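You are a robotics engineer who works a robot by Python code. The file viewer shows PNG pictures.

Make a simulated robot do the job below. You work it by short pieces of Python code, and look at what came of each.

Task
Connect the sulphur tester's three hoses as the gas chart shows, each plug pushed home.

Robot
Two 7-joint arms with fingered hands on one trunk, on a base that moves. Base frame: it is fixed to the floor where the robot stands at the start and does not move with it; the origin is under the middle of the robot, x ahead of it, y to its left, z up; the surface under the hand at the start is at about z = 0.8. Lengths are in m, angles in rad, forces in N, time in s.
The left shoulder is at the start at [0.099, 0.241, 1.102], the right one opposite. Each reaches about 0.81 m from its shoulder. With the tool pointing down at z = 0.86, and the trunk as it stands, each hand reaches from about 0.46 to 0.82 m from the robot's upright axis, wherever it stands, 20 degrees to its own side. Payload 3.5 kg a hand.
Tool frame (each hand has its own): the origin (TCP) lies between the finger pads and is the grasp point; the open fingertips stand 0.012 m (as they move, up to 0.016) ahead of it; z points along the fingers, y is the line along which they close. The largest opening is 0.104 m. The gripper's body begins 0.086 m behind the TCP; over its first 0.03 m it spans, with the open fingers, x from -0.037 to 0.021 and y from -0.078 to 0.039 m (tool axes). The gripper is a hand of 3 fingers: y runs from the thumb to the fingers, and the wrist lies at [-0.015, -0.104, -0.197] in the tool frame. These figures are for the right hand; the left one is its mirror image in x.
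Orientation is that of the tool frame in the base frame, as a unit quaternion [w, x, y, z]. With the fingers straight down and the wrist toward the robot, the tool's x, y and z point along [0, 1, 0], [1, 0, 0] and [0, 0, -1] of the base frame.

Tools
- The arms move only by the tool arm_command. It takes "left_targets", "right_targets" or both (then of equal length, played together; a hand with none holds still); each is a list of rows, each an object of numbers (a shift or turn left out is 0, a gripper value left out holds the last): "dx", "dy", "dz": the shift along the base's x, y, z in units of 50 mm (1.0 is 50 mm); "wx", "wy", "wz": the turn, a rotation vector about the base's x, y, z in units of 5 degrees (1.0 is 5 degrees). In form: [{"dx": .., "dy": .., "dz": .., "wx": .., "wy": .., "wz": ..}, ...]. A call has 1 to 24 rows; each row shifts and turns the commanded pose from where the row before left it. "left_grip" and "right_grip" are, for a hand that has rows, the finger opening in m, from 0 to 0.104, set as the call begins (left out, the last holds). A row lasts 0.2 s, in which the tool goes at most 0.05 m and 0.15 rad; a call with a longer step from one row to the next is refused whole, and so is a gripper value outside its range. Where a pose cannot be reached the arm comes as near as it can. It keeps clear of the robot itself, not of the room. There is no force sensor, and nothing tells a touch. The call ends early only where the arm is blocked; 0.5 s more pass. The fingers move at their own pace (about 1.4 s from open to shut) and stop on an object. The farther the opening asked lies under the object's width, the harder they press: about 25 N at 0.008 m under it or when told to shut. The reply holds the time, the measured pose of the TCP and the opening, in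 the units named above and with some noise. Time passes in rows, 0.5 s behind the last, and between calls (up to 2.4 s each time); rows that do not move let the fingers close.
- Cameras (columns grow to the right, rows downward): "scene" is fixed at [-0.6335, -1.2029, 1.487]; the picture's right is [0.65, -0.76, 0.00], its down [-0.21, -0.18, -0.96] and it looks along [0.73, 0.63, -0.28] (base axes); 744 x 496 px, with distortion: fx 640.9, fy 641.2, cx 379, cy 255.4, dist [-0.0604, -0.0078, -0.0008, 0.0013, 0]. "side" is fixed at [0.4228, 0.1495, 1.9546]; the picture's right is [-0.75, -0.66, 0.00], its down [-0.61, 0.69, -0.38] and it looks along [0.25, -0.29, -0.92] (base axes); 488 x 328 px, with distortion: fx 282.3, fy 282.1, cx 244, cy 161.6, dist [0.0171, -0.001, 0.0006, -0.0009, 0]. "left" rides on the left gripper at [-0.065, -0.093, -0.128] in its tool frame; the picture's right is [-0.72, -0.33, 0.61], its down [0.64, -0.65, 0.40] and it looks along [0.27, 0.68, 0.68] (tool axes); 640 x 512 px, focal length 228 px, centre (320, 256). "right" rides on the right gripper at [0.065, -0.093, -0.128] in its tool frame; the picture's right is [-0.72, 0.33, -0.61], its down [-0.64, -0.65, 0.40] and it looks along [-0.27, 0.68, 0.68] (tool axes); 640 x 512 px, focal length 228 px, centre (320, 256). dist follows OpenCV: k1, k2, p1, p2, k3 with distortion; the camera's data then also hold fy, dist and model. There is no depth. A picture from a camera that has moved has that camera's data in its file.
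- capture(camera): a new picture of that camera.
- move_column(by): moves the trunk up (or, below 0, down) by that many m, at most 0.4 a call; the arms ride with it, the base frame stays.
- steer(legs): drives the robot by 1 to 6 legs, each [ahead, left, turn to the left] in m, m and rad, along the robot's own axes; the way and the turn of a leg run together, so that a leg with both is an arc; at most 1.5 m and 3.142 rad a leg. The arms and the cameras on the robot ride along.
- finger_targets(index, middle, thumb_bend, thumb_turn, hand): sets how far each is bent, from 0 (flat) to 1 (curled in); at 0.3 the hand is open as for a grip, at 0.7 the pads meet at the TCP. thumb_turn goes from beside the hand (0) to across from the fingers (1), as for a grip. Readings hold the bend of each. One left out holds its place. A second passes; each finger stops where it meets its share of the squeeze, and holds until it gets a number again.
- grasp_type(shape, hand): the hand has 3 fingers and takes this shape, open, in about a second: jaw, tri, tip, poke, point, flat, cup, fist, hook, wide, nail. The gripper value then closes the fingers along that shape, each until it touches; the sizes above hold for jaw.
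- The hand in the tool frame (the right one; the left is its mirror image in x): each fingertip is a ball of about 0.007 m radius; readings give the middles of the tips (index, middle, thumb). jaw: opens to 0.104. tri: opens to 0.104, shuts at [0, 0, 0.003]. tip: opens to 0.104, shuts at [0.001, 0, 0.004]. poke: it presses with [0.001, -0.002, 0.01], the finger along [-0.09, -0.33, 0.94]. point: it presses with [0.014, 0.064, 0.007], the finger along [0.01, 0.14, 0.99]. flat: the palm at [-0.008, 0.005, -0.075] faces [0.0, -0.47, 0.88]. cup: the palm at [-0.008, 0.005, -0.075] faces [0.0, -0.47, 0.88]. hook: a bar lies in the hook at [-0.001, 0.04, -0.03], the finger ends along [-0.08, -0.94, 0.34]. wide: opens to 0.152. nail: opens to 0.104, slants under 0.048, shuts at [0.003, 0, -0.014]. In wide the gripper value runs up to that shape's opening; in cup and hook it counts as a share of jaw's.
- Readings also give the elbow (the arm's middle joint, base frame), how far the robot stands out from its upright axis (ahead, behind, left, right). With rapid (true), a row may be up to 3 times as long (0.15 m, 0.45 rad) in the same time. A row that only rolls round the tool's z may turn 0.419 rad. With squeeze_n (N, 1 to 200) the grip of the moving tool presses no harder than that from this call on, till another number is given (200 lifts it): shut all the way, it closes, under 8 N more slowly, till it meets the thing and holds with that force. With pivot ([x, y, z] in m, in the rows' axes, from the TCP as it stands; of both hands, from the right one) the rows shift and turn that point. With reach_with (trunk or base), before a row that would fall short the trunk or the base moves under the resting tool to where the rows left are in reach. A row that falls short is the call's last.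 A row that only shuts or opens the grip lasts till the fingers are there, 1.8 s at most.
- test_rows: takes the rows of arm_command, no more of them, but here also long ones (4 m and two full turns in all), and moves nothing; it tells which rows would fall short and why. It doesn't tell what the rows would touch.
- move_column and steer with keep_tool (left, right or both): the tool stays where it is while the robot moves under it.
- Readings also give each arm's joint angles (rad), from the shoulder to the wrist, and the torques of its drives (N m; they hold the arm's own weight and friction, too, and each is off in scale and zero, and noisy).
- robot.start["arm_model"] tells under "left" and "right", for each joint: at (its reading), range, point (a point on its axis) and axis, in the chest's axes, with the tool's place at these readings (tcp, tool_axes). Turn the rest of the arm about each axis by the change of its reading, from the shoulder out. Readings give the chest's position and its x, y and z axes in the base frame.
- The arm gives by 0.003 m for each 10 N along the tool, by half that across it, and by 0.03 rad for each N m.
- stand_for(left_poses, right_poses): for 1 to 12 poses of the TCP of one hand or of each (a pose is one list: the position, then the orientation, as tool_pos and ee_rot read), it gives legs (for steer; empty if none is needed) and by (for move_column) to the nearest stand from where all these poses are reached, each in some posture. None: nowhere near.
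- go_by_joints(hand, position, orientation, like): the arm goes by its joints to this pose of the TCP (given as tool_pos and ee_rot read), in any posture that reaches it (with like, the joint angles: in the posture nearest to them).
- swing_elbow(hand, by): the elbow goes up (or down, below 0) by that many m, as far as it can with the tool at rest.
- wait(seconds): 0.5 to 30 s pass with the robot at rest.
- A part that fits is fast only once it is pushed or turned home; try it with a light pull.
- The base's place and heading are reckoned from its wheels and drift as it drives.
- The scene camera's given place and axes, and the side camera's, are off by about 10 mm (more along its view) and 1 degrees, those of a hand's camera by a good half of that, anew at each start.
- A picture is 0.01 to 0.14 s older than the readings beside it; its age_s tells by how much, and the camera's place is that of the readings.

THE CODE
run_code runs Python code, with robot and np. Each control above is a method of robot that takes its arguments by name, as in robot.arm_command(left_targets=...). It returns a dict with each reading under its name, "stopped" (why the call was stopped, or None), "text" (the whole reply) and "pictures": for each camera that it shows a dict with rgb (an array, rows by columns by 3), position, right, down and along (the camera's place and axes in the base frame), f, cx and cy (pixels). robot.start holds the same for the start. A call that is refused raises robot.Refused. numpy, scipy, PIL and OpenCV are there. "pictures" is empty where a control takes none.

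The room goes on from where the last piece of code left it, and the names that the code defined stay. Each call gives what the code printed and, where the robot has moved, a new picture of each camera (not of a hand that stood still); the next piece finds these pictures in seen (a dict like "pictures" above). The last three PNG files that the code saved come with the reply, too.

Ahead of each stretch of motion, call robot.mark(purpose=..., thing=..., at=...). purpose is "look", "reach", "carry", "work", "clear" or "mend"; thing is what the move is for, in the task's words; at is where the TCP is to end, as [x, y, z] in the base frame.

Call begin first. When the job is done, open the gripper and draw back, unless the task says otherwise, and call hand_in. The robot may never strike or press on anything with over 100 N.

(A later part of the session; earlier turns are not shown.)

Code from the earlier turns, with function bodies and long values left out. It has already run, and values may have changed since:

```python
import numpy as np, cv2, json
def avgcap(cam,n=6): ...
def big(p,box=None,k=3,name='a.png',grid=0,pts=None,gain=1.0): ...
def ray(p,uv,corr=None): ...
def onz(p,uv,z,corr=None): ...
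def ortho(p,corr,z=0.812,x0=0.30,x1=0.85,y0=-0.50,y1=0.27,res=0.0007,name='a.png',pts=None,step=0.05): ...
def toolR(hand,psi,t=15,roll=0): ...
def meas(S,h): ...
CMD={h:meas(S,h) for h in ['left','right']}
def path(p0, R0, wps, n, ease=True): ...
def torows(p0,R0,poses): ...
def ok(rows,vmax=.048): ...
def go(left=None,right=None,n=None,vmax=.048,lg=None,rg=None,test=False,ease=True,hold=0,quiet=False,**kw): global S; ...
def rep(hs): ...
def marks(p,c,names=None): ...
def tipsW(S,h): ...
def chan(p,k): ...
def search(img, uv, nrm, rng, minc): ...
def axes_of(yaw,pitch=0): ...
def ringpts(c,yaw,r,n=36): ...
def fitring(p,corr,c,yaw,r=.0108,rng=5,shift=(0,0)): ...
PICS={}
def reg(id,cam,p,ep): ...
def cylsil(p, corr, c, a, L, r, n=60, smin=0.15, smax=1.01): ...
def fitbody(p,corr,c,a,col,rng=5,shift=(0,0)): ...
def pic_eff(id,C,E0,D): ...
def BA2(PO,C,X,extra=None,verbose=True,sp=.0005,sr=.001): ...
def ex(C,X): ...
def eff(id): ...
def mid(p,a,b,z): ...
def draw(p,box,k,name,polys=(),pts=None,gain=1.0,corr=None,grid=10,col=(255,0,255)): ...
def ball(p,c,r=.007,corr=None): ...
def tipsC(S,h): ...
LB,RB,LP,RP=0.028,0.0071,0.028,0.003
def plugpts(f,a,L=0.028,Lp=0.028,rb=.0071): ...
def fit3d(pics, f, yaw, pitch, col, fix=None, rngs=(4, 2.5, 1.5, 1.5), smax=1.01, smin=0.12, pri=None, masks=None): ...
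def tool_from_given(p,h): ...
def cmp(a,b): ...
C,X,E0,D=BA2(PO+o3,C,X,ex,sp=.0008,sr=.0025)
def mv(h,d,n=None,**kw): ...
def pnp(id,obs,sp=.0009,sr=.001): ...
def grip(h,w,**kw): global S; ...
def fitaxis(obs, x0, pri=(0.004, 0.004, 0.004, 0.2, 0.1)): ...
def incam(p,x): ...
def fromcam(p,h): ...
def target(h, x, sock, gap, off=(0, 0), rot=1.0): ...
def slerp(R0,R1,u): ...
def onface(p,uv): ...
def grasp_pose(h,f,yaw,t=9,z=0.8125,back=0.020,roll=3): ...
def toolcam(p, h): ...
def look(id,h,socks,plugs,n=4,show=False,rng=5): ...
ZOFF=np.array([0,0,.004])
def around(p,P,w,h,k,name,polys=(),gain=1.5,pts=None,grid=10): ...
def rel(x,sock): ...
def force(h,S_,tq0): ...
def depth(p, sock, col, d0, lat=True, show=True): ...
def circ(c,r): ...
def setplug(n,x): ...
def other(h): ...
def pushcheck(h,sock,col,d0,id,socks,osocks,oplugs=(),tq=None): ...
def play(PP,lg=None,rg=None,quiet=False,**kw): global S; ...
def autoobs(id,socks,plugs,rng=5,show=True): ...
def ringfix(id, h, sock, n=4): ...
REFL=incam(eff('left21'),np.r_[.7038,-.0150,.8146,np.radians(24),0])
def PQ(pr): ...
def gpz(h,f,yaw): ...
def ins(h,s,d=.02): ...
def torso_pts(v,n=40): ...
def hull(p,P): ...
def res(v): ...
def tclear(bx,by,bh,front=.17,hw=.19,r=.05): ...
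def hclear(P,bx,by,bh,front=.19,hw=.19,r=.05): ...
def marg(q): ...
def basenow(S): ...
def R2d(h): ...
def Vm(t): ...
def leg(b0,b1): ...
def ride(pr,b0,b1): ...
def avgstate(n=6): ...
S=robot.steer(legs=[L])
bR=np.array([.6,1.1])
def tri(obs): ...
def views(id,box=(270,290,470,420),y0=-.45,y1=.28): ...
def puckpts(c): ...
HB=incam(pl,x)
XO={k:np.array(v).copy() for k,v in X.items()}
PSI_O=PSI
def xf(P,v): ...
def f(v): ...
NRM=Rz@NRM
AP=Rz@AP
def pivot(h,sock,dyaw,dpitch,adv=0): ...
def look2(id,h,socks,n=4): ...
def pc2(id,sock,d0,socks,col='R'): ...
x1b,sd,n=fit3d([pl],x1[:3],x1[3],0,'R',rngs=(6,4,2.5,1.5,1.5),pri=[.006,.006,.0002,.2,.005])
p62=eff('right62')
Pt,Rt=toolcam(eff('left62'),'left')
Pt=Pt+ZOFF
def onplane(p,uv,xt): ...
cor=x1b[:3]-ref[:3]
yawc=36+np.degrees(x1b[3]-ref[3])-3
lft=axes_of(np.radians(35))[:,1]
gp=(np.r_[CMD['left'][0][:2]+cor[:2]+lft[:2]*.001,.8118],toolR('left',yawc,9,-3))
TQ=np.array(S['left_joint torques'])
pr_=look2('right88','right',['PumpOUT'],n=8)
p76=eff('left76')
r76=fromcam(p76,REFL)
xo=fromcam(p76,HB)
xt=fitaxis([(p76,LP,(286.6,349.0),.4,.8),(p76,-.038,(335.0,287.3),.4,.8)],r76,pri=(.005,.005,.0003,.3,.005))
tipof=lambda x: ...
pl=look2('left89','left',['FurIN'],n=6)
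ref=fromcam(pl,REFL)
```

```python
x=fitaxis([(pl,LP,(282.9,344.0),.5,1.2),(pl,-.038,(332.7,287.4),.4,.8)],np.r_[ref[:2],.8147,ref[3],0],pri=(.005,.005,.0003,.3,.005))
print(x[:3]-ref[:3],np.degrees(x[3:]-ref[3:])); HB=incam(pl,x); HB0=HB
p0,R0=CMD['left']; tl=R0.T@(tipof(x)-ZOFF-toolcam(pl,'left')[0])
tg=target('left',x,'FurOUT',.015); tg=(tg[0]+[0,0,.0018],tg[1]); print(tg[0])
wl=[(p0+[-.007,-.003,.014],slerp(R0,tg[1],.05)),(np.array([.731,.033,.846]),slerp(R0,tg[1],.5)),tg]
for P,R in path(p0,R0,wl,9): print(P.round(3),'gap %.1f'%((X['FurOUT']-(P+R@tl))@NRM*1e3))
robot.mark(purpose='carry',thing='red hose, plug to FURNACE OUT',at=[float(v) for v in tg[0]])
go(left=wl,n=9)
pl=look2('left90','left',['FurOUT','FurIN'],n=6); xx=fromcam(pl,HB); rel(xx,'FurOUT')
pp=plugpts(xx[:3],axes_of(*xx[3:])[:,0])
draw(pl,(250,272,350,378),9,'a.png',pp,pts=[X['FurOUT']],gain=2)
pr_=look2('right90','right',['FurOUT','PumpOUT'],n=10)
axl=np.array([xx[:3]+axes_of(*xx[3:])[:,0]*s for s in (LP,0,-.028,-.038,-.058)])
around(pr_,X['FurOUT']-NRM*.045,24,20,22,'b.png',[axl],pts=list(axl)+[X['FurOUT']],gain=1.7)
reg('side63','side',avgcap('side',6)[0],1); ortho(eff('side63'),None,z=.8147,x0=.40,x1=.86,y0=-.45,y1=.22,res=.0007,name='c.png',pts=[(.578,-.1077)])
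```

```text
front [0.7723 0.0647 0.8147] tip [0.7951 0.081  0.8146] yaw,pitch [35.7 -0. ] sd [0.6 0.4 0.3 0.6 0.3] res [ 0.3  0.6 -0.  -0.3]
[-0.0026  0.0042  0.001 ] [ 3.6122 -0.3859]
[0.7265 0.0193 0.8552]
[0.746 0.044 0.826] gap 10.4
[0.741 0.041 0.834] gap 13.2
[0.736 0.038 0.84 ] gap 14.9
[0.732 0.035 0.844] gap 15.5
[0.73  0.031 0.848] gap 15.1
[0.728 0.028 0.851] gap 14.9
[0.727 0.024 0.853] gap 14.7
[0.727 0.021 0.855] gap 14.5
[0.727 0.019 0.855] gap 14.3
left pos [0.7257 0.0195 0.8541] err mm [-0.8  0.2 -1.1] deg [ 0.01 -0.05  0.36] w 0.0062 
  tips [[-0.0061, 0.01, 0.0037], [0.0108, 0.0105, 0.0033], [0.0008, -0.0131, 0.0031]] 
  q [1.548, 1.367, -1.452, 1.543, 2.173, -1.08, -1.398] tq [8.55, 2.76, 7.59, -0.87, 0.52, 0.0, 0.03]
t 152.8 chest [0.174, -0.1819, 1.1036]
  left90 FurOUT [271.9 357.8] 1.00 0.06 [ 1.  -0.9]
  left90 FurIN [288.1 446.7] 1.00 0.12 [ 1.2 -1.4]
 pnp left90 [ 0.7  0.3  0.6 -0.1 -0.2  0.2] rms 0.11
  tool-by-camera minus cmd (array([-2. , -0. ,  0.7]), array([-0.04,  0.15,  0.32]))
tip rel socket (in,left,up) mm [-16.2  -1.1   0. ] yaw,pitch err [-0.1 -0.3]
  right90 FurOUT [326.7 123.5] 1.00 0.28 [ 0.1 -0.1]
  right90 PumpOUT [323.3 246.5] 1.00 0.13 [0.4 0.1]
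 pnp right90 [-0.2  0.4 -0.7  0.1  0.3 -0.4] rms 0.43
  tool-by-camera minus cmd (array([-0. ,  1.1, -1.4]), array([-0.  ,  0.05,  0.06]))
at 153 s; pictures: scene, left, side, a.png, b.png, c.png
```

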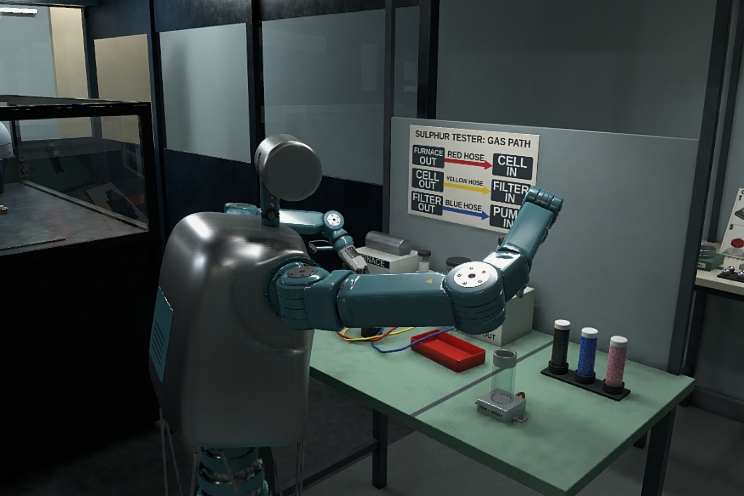

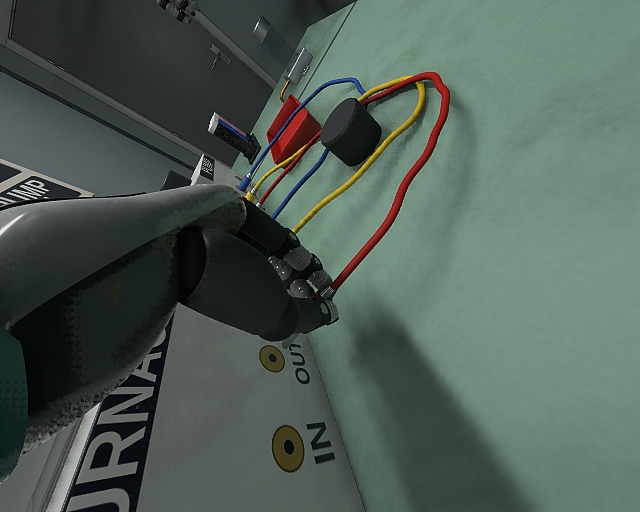

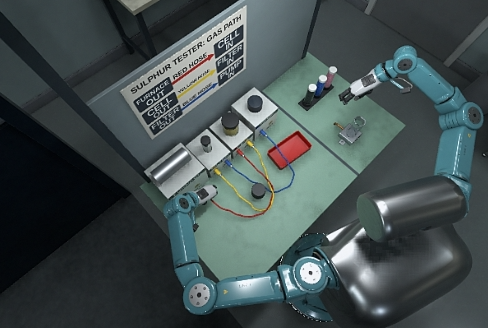

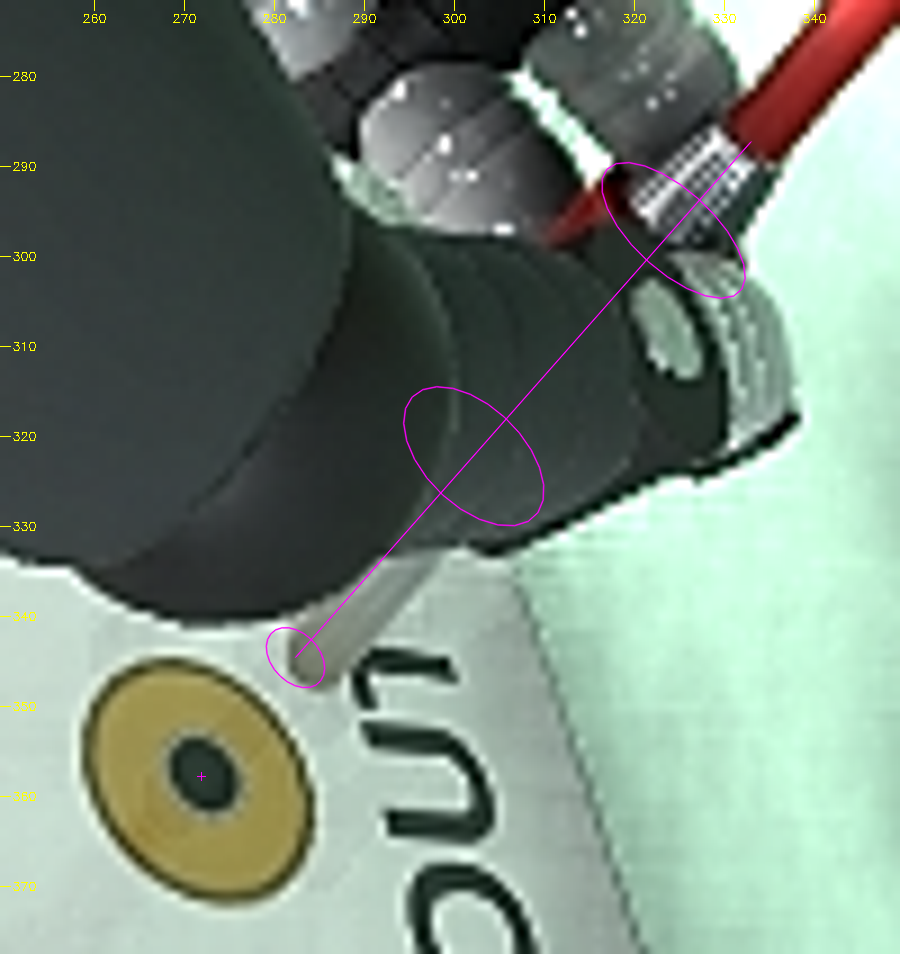

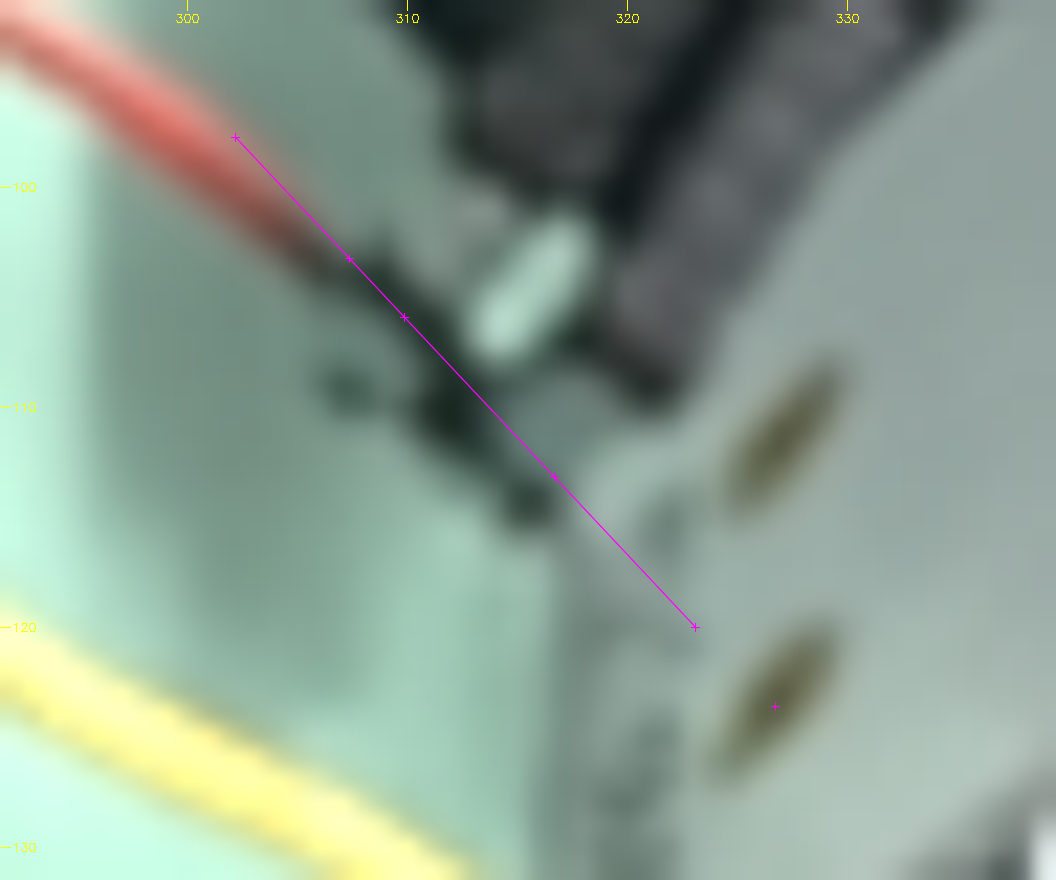

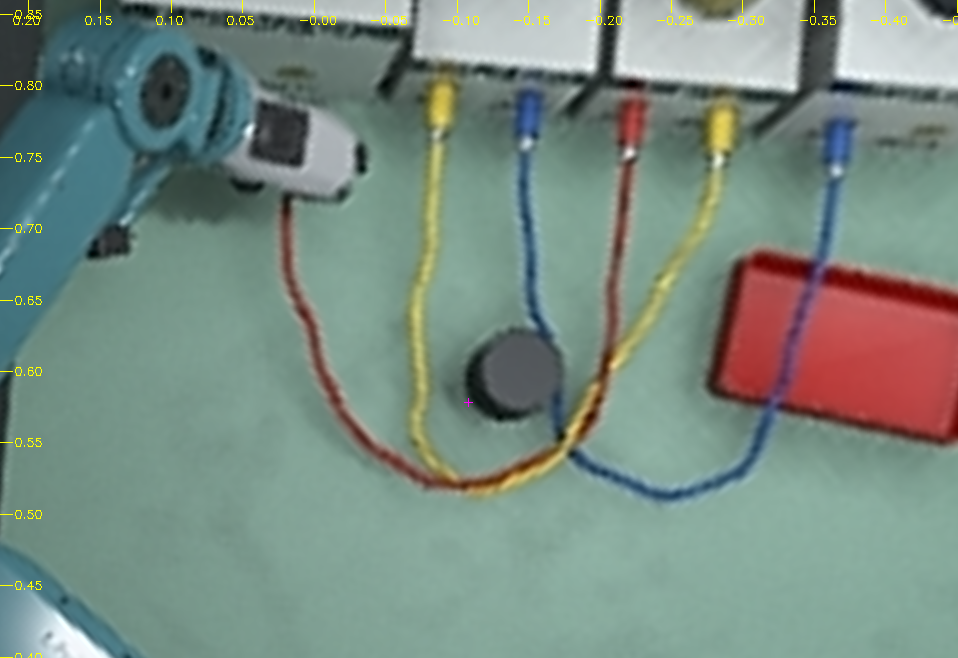

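```python
print([k for k in PICS if k.startswith('left')])
def vsref(id,S0,nrm):
    p=eff(id); r=fromcam(p,REFL); a=axes_of(*r[3:])[:,0]; lf=np.cross([0,0,1],nrm)
    o=[]
    for s in (LP,-.038):
        e=S0-(r[:3]+a*s); o.append((round(-e@nrm*1e3,1),round(e@lf*1e3,1),round(e[2]*1e3,1)))
    print(id,'axis minus ref (depth,left,up): tip',[float(v) for v in o[0]],'collar',[float(v) for v in o[1]])
n_o=axes_of(np.radians(PSI_O))[:,0]
for id in PICS:
    if id.startswith('left') and id[4:].isdigit() and PICS[id][2]==1:
        k=int(id[4:]); p=eff(id); r=fromcam(p,REFL)
        for s in ['FilIN','FilOUT','CellIN','FurOUT']:
            S0=XO[s] if k<=60 else X[s]
            if np.linalg.norm(tipof(r)-S0)<.04: vsref(id,S0,n_o if k<=60 else NRM)
```

```text
['left0', 'left1', 'left2', 'left3', 'left4', 'left5', 'left6', 'left8', 'left9', 'left10', 'left11', 'left12', 'left13', 'left14', 'left15', 'left16', 'left17', 'left18', 'left19', 'left20', 'left21', 'left22', 'left23', 'left24', 'left25', 'left26', 'left27', 'left28', 'left29', 'left30', 'left32', 'left33', 'left34', 'left35', 'left36', 'left37', 'left38', 'left39', 'left40', 'left41', 'left42', 'left43', 'left44', 'left60', 'left61', 'left62', 'left63', 'left66', 'left67', 'left68', 'left70', 'left72', 'left73', 'left74', 'left75', 'left76', 'left77', 'left78', 'left79', 'left80', 'left81', 'left82', 'left83', 'left84', 'left85', 'left86', 'left87', 'left88', 'left89', 'left90']
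left24 axis minus ref (depth,left,up): tip [-12.1, 8.5, 2.4] collar [-77.8, 3.6, -0.0]
left25 axis minus ref (depth,left,up): tip [-1.6, 6.3, 2.8] collar [-67.4, 2.0, -0.2]
left26 axis minus ref (depth,left,up): tip [18.2, 8.2, 3.3] collar [-47.5, 3.1, -0.5]
left27 axis minus ref (depth,left,up): tip [26.5, 6.5, 2.2] collar [-39.3, 2.4, -1.4]
left28 axis minus ref (depth,left,up): tip [31.7, 6.7, 2.8] collar [-34.0, 2.4, -0.9]
left29 axis minus ref (depth,left,up): tip [27.3, 4.8, 1.3] collar [-38.5, 1.3, -1.5]
left40 axis minus ref (depth,left,up): tip [-12.0, 8.2, 1.5] collar [-78.0, 5.9, 1.0]
left41 axis minus ref (depth,left,up): tip [-4.2, 7.3, 0.6] collar [-70.1, 5.1, -0.7]
left42 axis minus ref (depth,left,up): tip [26.7, 7.0, 0.7] collar [-39.2, 4.8, -0.7]
left43 axis minus ref (depth,left,up): tip [30.4, 7.3, 0.2] collar [-35.6, 4.8, -1.6]
left44 axis minus ref (depth,left,up): tip [27.2, 6.6, -1.5] collar [-38.7, 4.9, -2.0]
left60 axis minus ref (depth,left,up): tip [25.9, 7.2, 0.7] collar [-40.1, 5.3, 0.0]
left78 axis minus ref (depth,left,up): tip [-13.4, 7.7, -1.9] collar [-78.9, 0.4, 0.8]
left79 axis minus ref (depth,left,up): tip [-2.2, 12.1, -1.6] collar [-67.7, 4.7, 0.7]
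left80 axis minus ref (depth,left,up): tip [6.3, 11.7, -1.4] collar [-59.2, 4.3, 0.9]
left81 axis minus ref (depth,left,up): tip [10.3, 12.7, -2.2] collar [-55.2, 4.9, -0.4]
left82 axis minus ref (depth,left,up): tip [12.9, 12.1, -1.7] collar [-52.2, 1.1, -1.8]
left83 axis minus ref (depth,left,up): tip [27.3, 12.5, -1.2] collar [-37.8, 1.2, -1.5]
left84 axis minus ref (depth,left,up): tip [31.4, 12.9, -1.4] collar [-33.6, 1.4, -2.1]
left85 axis minus ref (depth,left,up): tip [28.2, 11.3, -2.6] collar [-37.0, 0.6, -2.0]
left86 axis minus ref (depth,left,up): tip [25.7, 11.0, 0.0] collar [-39.4, 0.2, 0.1]
left90 axis minus ref (depth,left,up): tip [-16.6, 7.9, 0.7] collar [-82.5, 3.6, 0.8]
at 153 s; pictures: none, as the robot has not moved
```

```python
pa=eff('right90'); pb=eff('right86'); pa2=dict(avgcap('right',24)[0])
A=pa2['rgb'].mean(2); B=pb['rgb'].mean(2)
Rr=A/B; m=np.median(Rr[118:135,324:335]); im=np.clip((Rr/m-1)*600+128,0,255)
q=dict(pa); q['rgb']=np.dstack([im]*3)
axl=np.array([xx[:3]+axes_of(*xx[3:])[:,0]*s for s in (LP,0,-.028,-.038,-.058)])
around(q,X['FurOUT']-NRM*.025,16,14,30,'a.png',[],pts=list(axl[:2])+[X['FurOUT']],gain=1,grid=5)
q2=dict(pa); q2['rgb']=np.clip((pa2['rgb']-45)*3.5,0,255); around(q2,X['FurOUT']-NRM*.025,16,14,30,'b.png',[],pts=list(axl[:2])+[X['FurOUT']],gain=1,grid=5)
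```

```text
at 153 s; pictures: a.png, b.png
```

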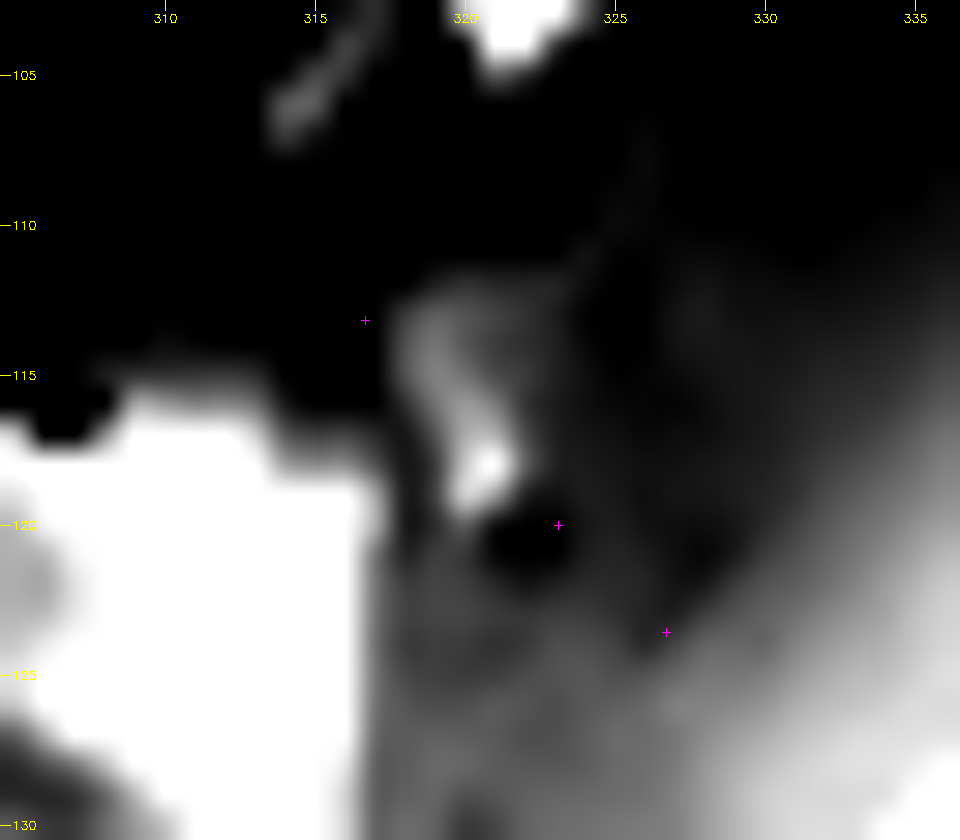

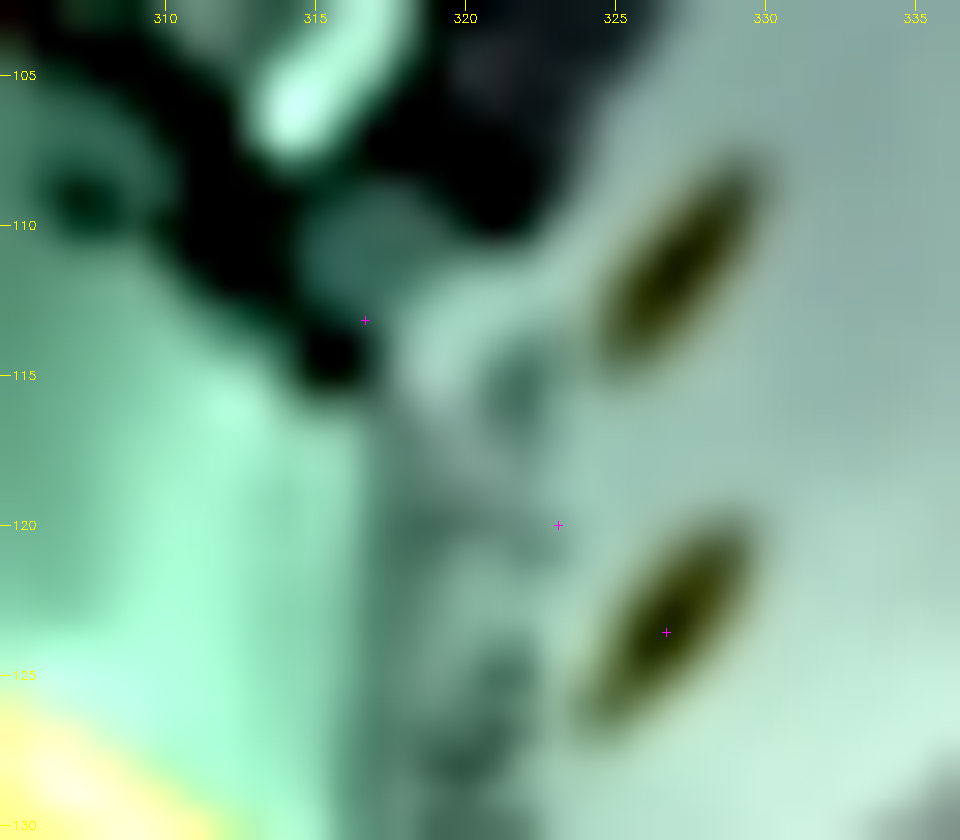

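```python
ref=fromcam(pl,REFL); x0=xx.copy(); x0[2]=ref[2]-.0009; x0[4]=ref[4]
x=fitaxis([(pl,LP,(284.7,344.7),.3,.6),(pl,-.038,(333.2,286.7),.3,.8),(pa,LP,(322.45,120.4),.35,1.5),(pa,-.038,(306.7,103.7),.3,2.)],x0,pri=(.005,.005,.0007,.3,.025))
rel(x,'FurOUT'); HB=incam(pl,x)
tg=target('left',x,'FurOUT',.003,rot=1.0); print((tg[0]-CMD['left'][0])*1e3)
robot.mark(purpose='work',thing='red hose, push plug into FURNACE OUT',at=[float(v) for v in X['FurOUT']-NRM*.022])
go(left=[tg],n=2)
TQ=np.array(S['left_joint torques'])
pl=look2('left91','left',['FurOUT','FurIN'],n=6); xx=fromcam(pl,HB); rel(xx,'FurOUT')
pp=plugpts(xx[:3],axes_of(*xx[3:])[:,0])
draw(pl,(260,320,315,375),17,'a.png',pp,pts=[X['FurOUT']],gain=2)
pr_=look2('right91','right',['FurIN','PumpOUT'],n=16)
axl=np.array([X['FurOUT']-NRM*s for s in (0,.003,.031,.059,.069,.09)])
around(pr_,X['FurOUT']-NRM*.04,24,20,22,'b.png',[axl],pts=axl,gain=1.7)
```

```text
front [0.7508 0.018  0.8545] tip [0.7787 0.0159 0.854 ] yaw,pitch [-4.3 -1. ] sd [0.5 0.4 0.4 0.6 0.6] res [ 0.1  0.3 -0.1 -0.4  0.   0.2 -0.   0.2]
tip rel socket (in,left,up) mm [-16.   -1.2  -2.3] yaw,pitch err [ 1.2 -1. ]
[13.0981  1.0738  1.3933]
left pos [0.7386 0.02   0.8566] err mm [-1.  -0.4  0. ] deg [-0.02 -0.04  0.42] w 0.0062 
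  tips [[-0.0061, 0.01, 0.0037], [0.0108, 0.0105, 0.0033], [0.0004, -0.0123, 0.0033]] 
  q [1.548, 1.333, -1.44, 1.478, 2.18, -1.107, -1.445] tq [8.63, 2.81, 7.55, -0.62, 0.55, 0.21, 0.08]
t 153.6 chest [0.1739, -0.1819, 1.1037]
  left91 FurOUT [282.5 348.2] 0.78 0.48 [ 0.4 -0.6]
  left91 FurIN [303.4 434.1] 1.00 0.08 [ 0.2 -2.1]
 pnp left91 [ 0.1  1.   0.5  0.  -0.1  0.1] rms 0.5
  tool-by-camera minus cmd (array([-2. , -0.7,  0.3]), array([0.09, 0.1 , 0.53]))
tip rel socket (in,left,up) mm [-3.1 -0.5 -0.3] yaw,pitch err [0.2 0. ]
  right91 FurIN [327.  111.7] 1.00 0.29 [0.1 0. ]
  right91 PumpOUT [323.3 246.6] 1.00 0.14 [0.4 0.1]
 pnp right91 [-0.3  0.3 -0.5  0.3  0.3 -0.3] rms 0.39
  tool-by-camera minus cmd (array([-0.2,  1. , -1.5]), array([0.03, 0.06, 0.06]))
at 157 s; pictures: scene, left, side, a.png, b.png
```

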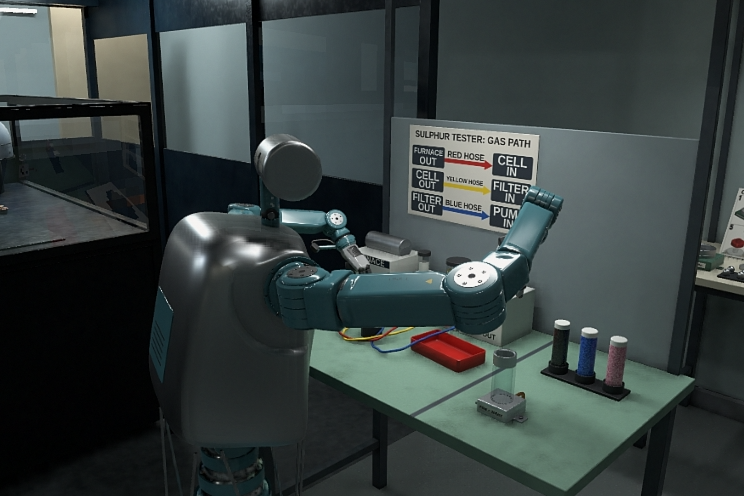

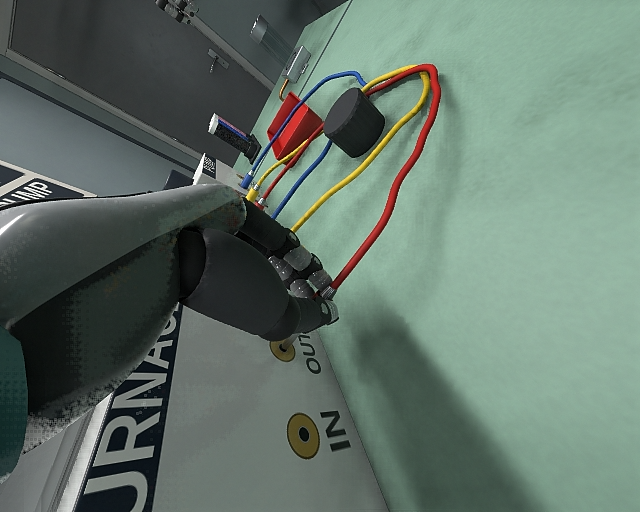

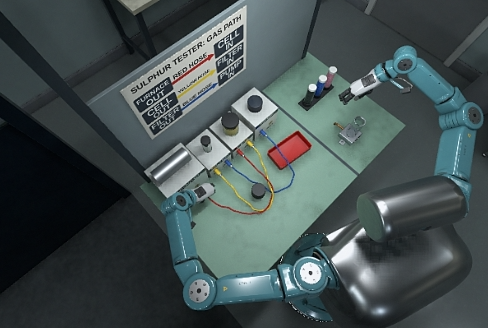

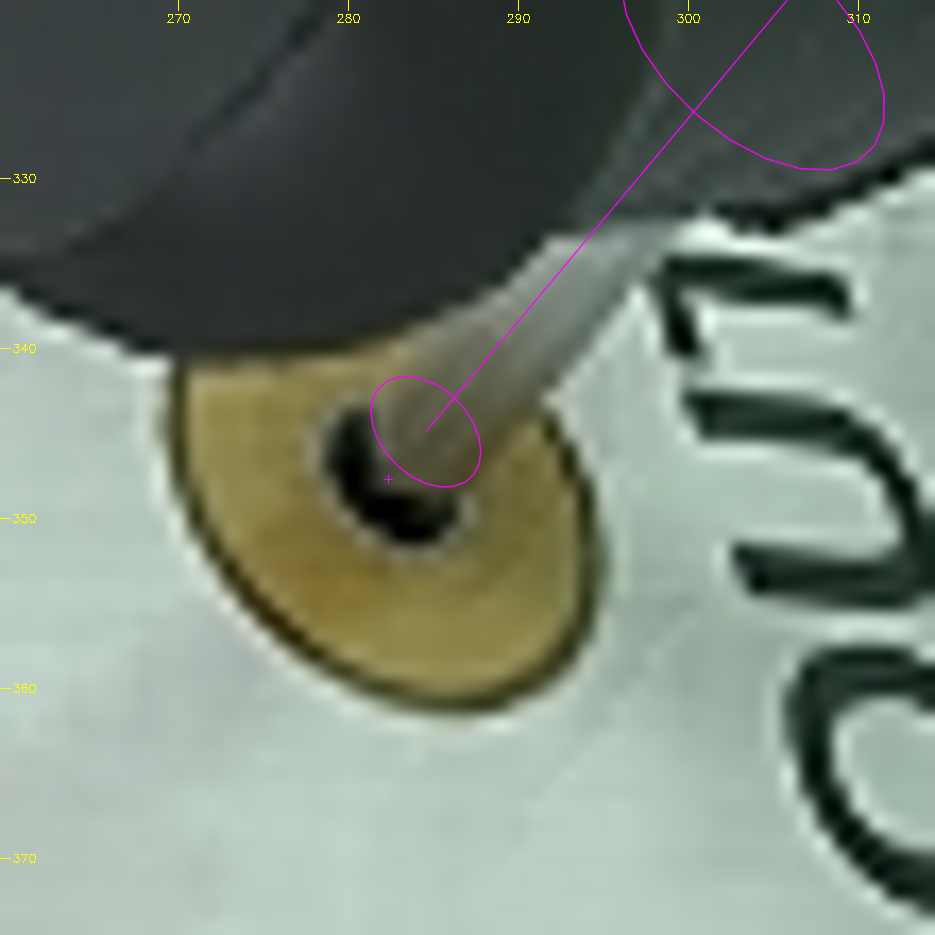

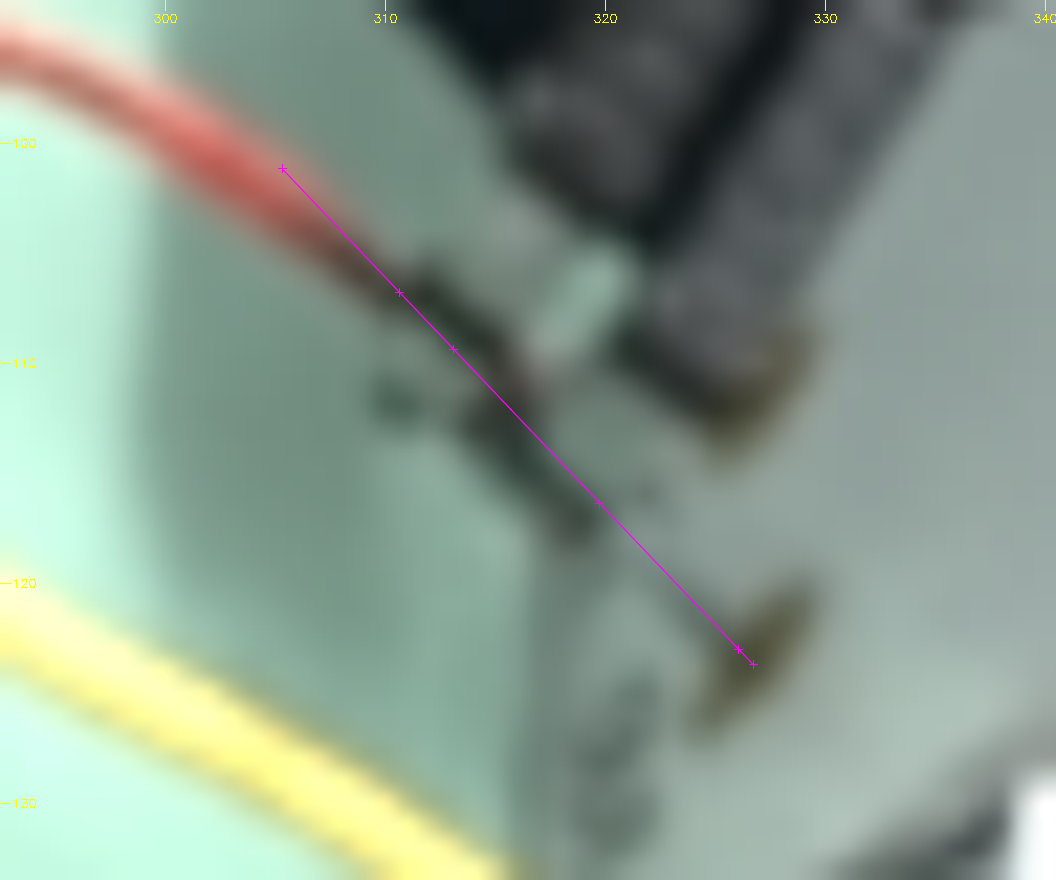

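```python
mv('left',NRM*.015+AP[:,1]*.0007+[0,0,.0003],3); pl,F,d=pc2('left92','FurOUT',.010,['FurIN','FurOUT'])
axl=np.array([X['FurOUT']-NRM*s for s in (0,LP-d,LP+LB-d,LP+LB+.01-d,.08)])
draw(pl,(270,270,355,360),10,'a.png',[axl],pts=axl,gain=2)
pr_=look2('right92','right',['PumpOUT'],n=8); D['right92']=D['right91']; pr_=eff('right92')
around(pr_,X['FurOUT']-NRM*.04,24,20,22,'b.png',[axl],pts=axl,gain=1.7)
```

```text
left pos [0.7525 0.0194 0.8548] err mm [-2.1 -0.2 -2.1] deg [0.01 0.3  0.41] w 0.0063 
  tips [[-0.0061, 0.01, 0.0037], [0.0108, 0.0105, 0.0033], [0.0004, -0.0123, 0.0033]] 
  q [1.552, 1.286, -1.429, 1.396, 2.183, -1.14, -1.468] tq [10.93, 3.75, 7.9, -1.07, 0.16, 1.0, -0.07]
t 161.0 chest [0.1735, -0.182, 1.1037]
 force on world (in,left,up) N [3.5 1.1 1.1]
  left92 FurIN [316.3 421.5] 1.00 0.10 [1.1 0.8]
  left92 FurOUT [291.7 336.8] 0.53 0.07 [1.  1.1]
 pnp left92 [-0.2 -0.4  0.8 -0.1 -0.1 -0.1] rms 0.42
  tool-by-camera minus cmd (array([-3.4, -0.7,  0.3]), array([-0.01,  0.21,  0.41]))
tip rel socket (in,left,up) mm [10.6 -0.  -0.1] yaw,pitch err [ 0.1 -0.1]
 depth mm 9.6 lat -1.0 score 37.2
  right92 PumpOUT [323.4 246.6] 1.00 0.15 [0.4 0.1]
 pnp right92 [-0.5  0.1 -0.4 -0.1  0.4  0.2] rms 0.15
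  tool-by-camera minus cmd (array([-0.7,  0.8, -1.2]), array([0.01, 0.04, 0.1 ]))
at 161 s; pictures: scene, left, side, a.png, b.png
```

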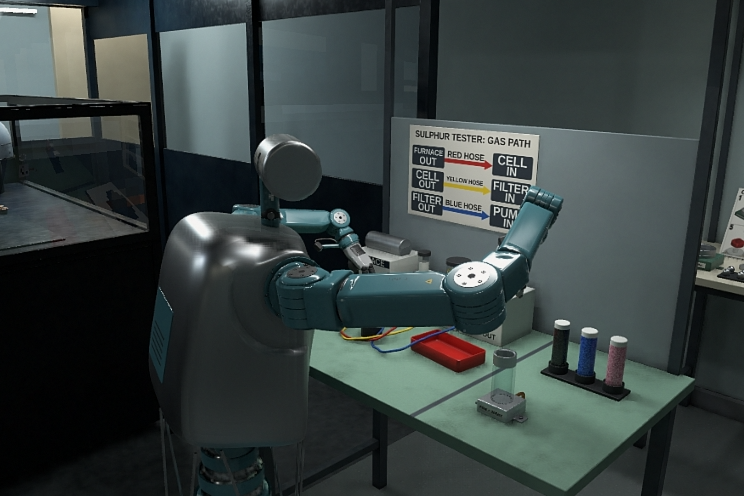

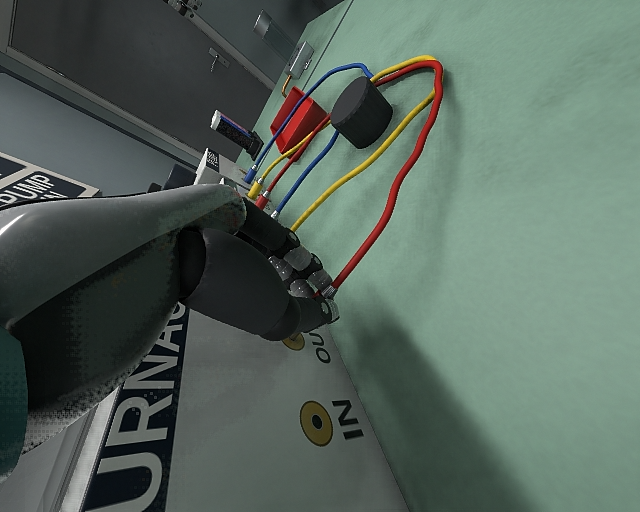

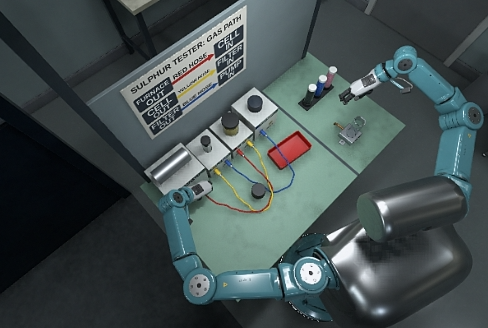

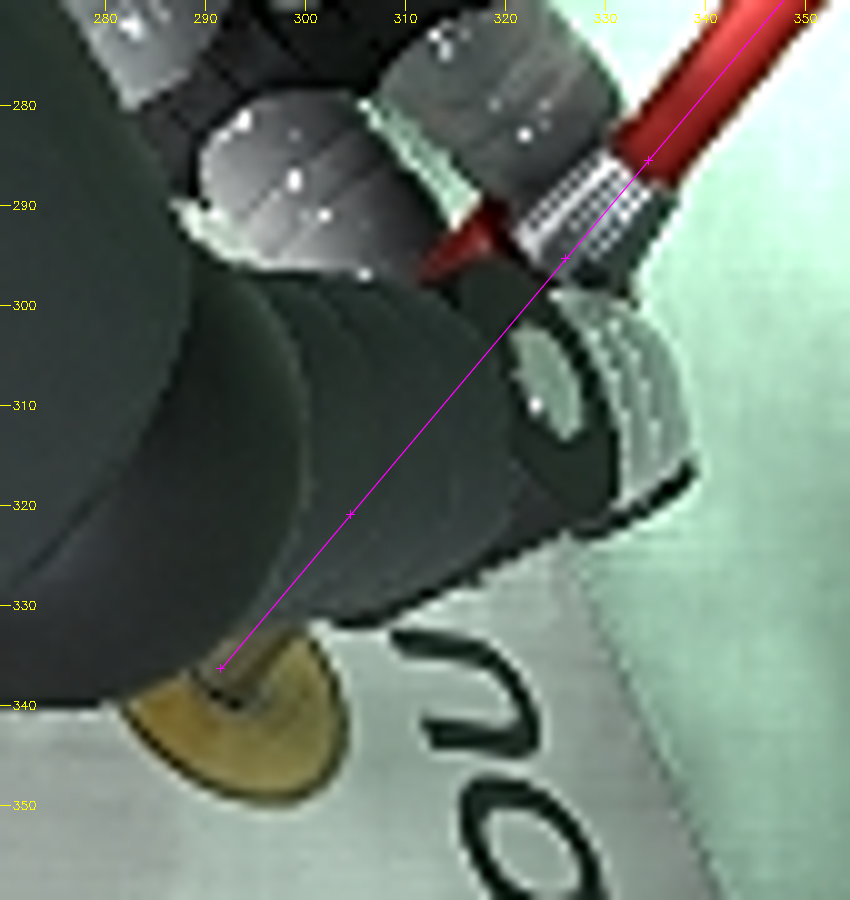

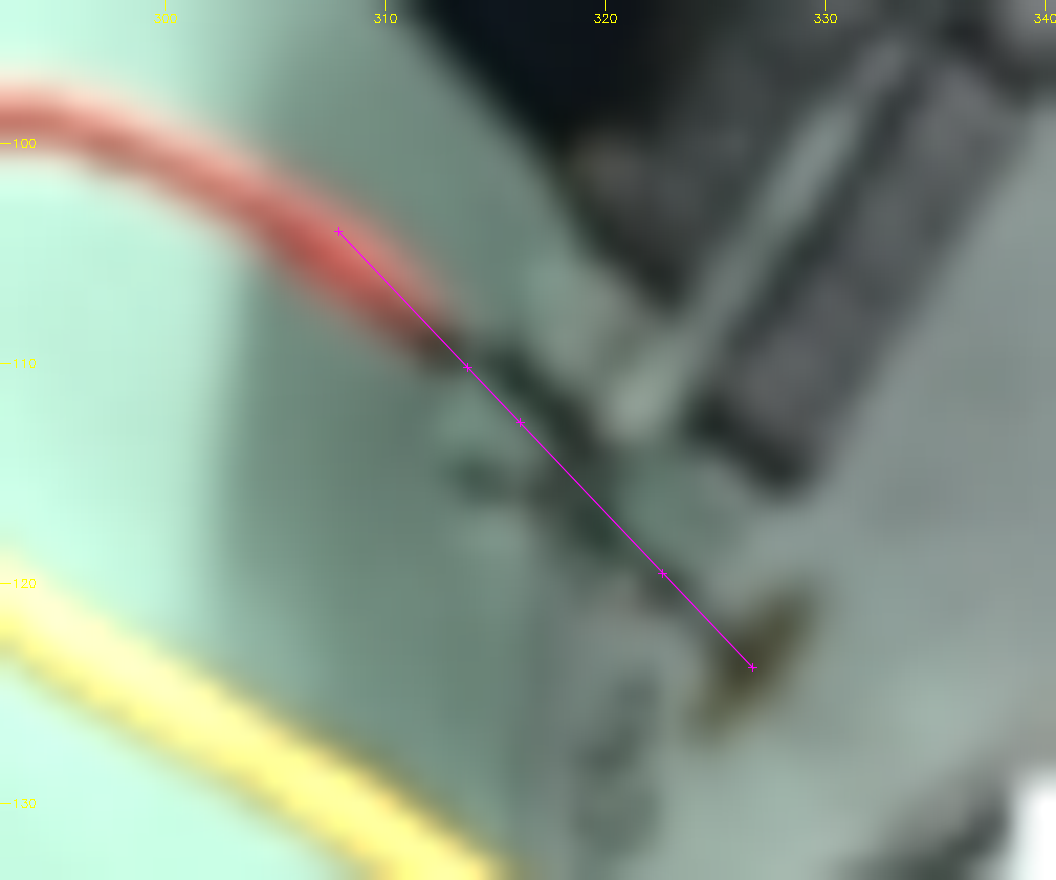

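```python
mv('left',NRM*.0205+AP[:,1]*.0003+[0,0,-.0004],4,squeeze_n=13); pl,F,d=pc2('left93','FurOUT',.022,['FurIN'])
big(pl,(0,150,400,512),2.6,'b.png',grid=20,gain=2)
reg('side64','side',avgcap('side',6)[0],1); big(eff('side64'),(145,145,235,225),11,'c.png',grid=10,gain=1.2)
```

```text
left pos [0.7676 0.0176 0.8573] err mm [-7.4 -0.4  0.8] deg [-0.06  0.53  0.16] w 0.0038 
  tips [[-0.0071, 0.0096, 0.0047], [0.0111, 0.0099, 0.0038], [-0.0018, -0.0108, 0.0027]] 
  q [1.555, 1.222, -1.415, 1.283, 2.187, -1.189, -1.503] tq [12.43, 2.22, 9.16, -3.12, -0.49, 2.86, -0.43]
t 162.3 chest [0.1715, -0.1818, 1.1056]
 force on world (in,left,up) N [12.9  0.5 -0.9]
  left93 FurIN [332.8 405.8] 1.00 0.12 [ 1.7 -0.7]
 pnp left93 [ 0.7 -0.1  0.7 -0.1 -0.2  0. ] rms 0.06
  tool-by-camera minus cmd (array([-7.8,  0. ,  1.2]), array([0.1 , 0.61, 0.15]))
tip rel socket (in,left,up) mm [26.6  0.3  0. ] yaw,pitch err [-0.2 -0.5]
 depth mm 23.6 lat 0.0 score 37.6
at 162 s; pictures: scene, left, side, a.png, b.png, c.png
```

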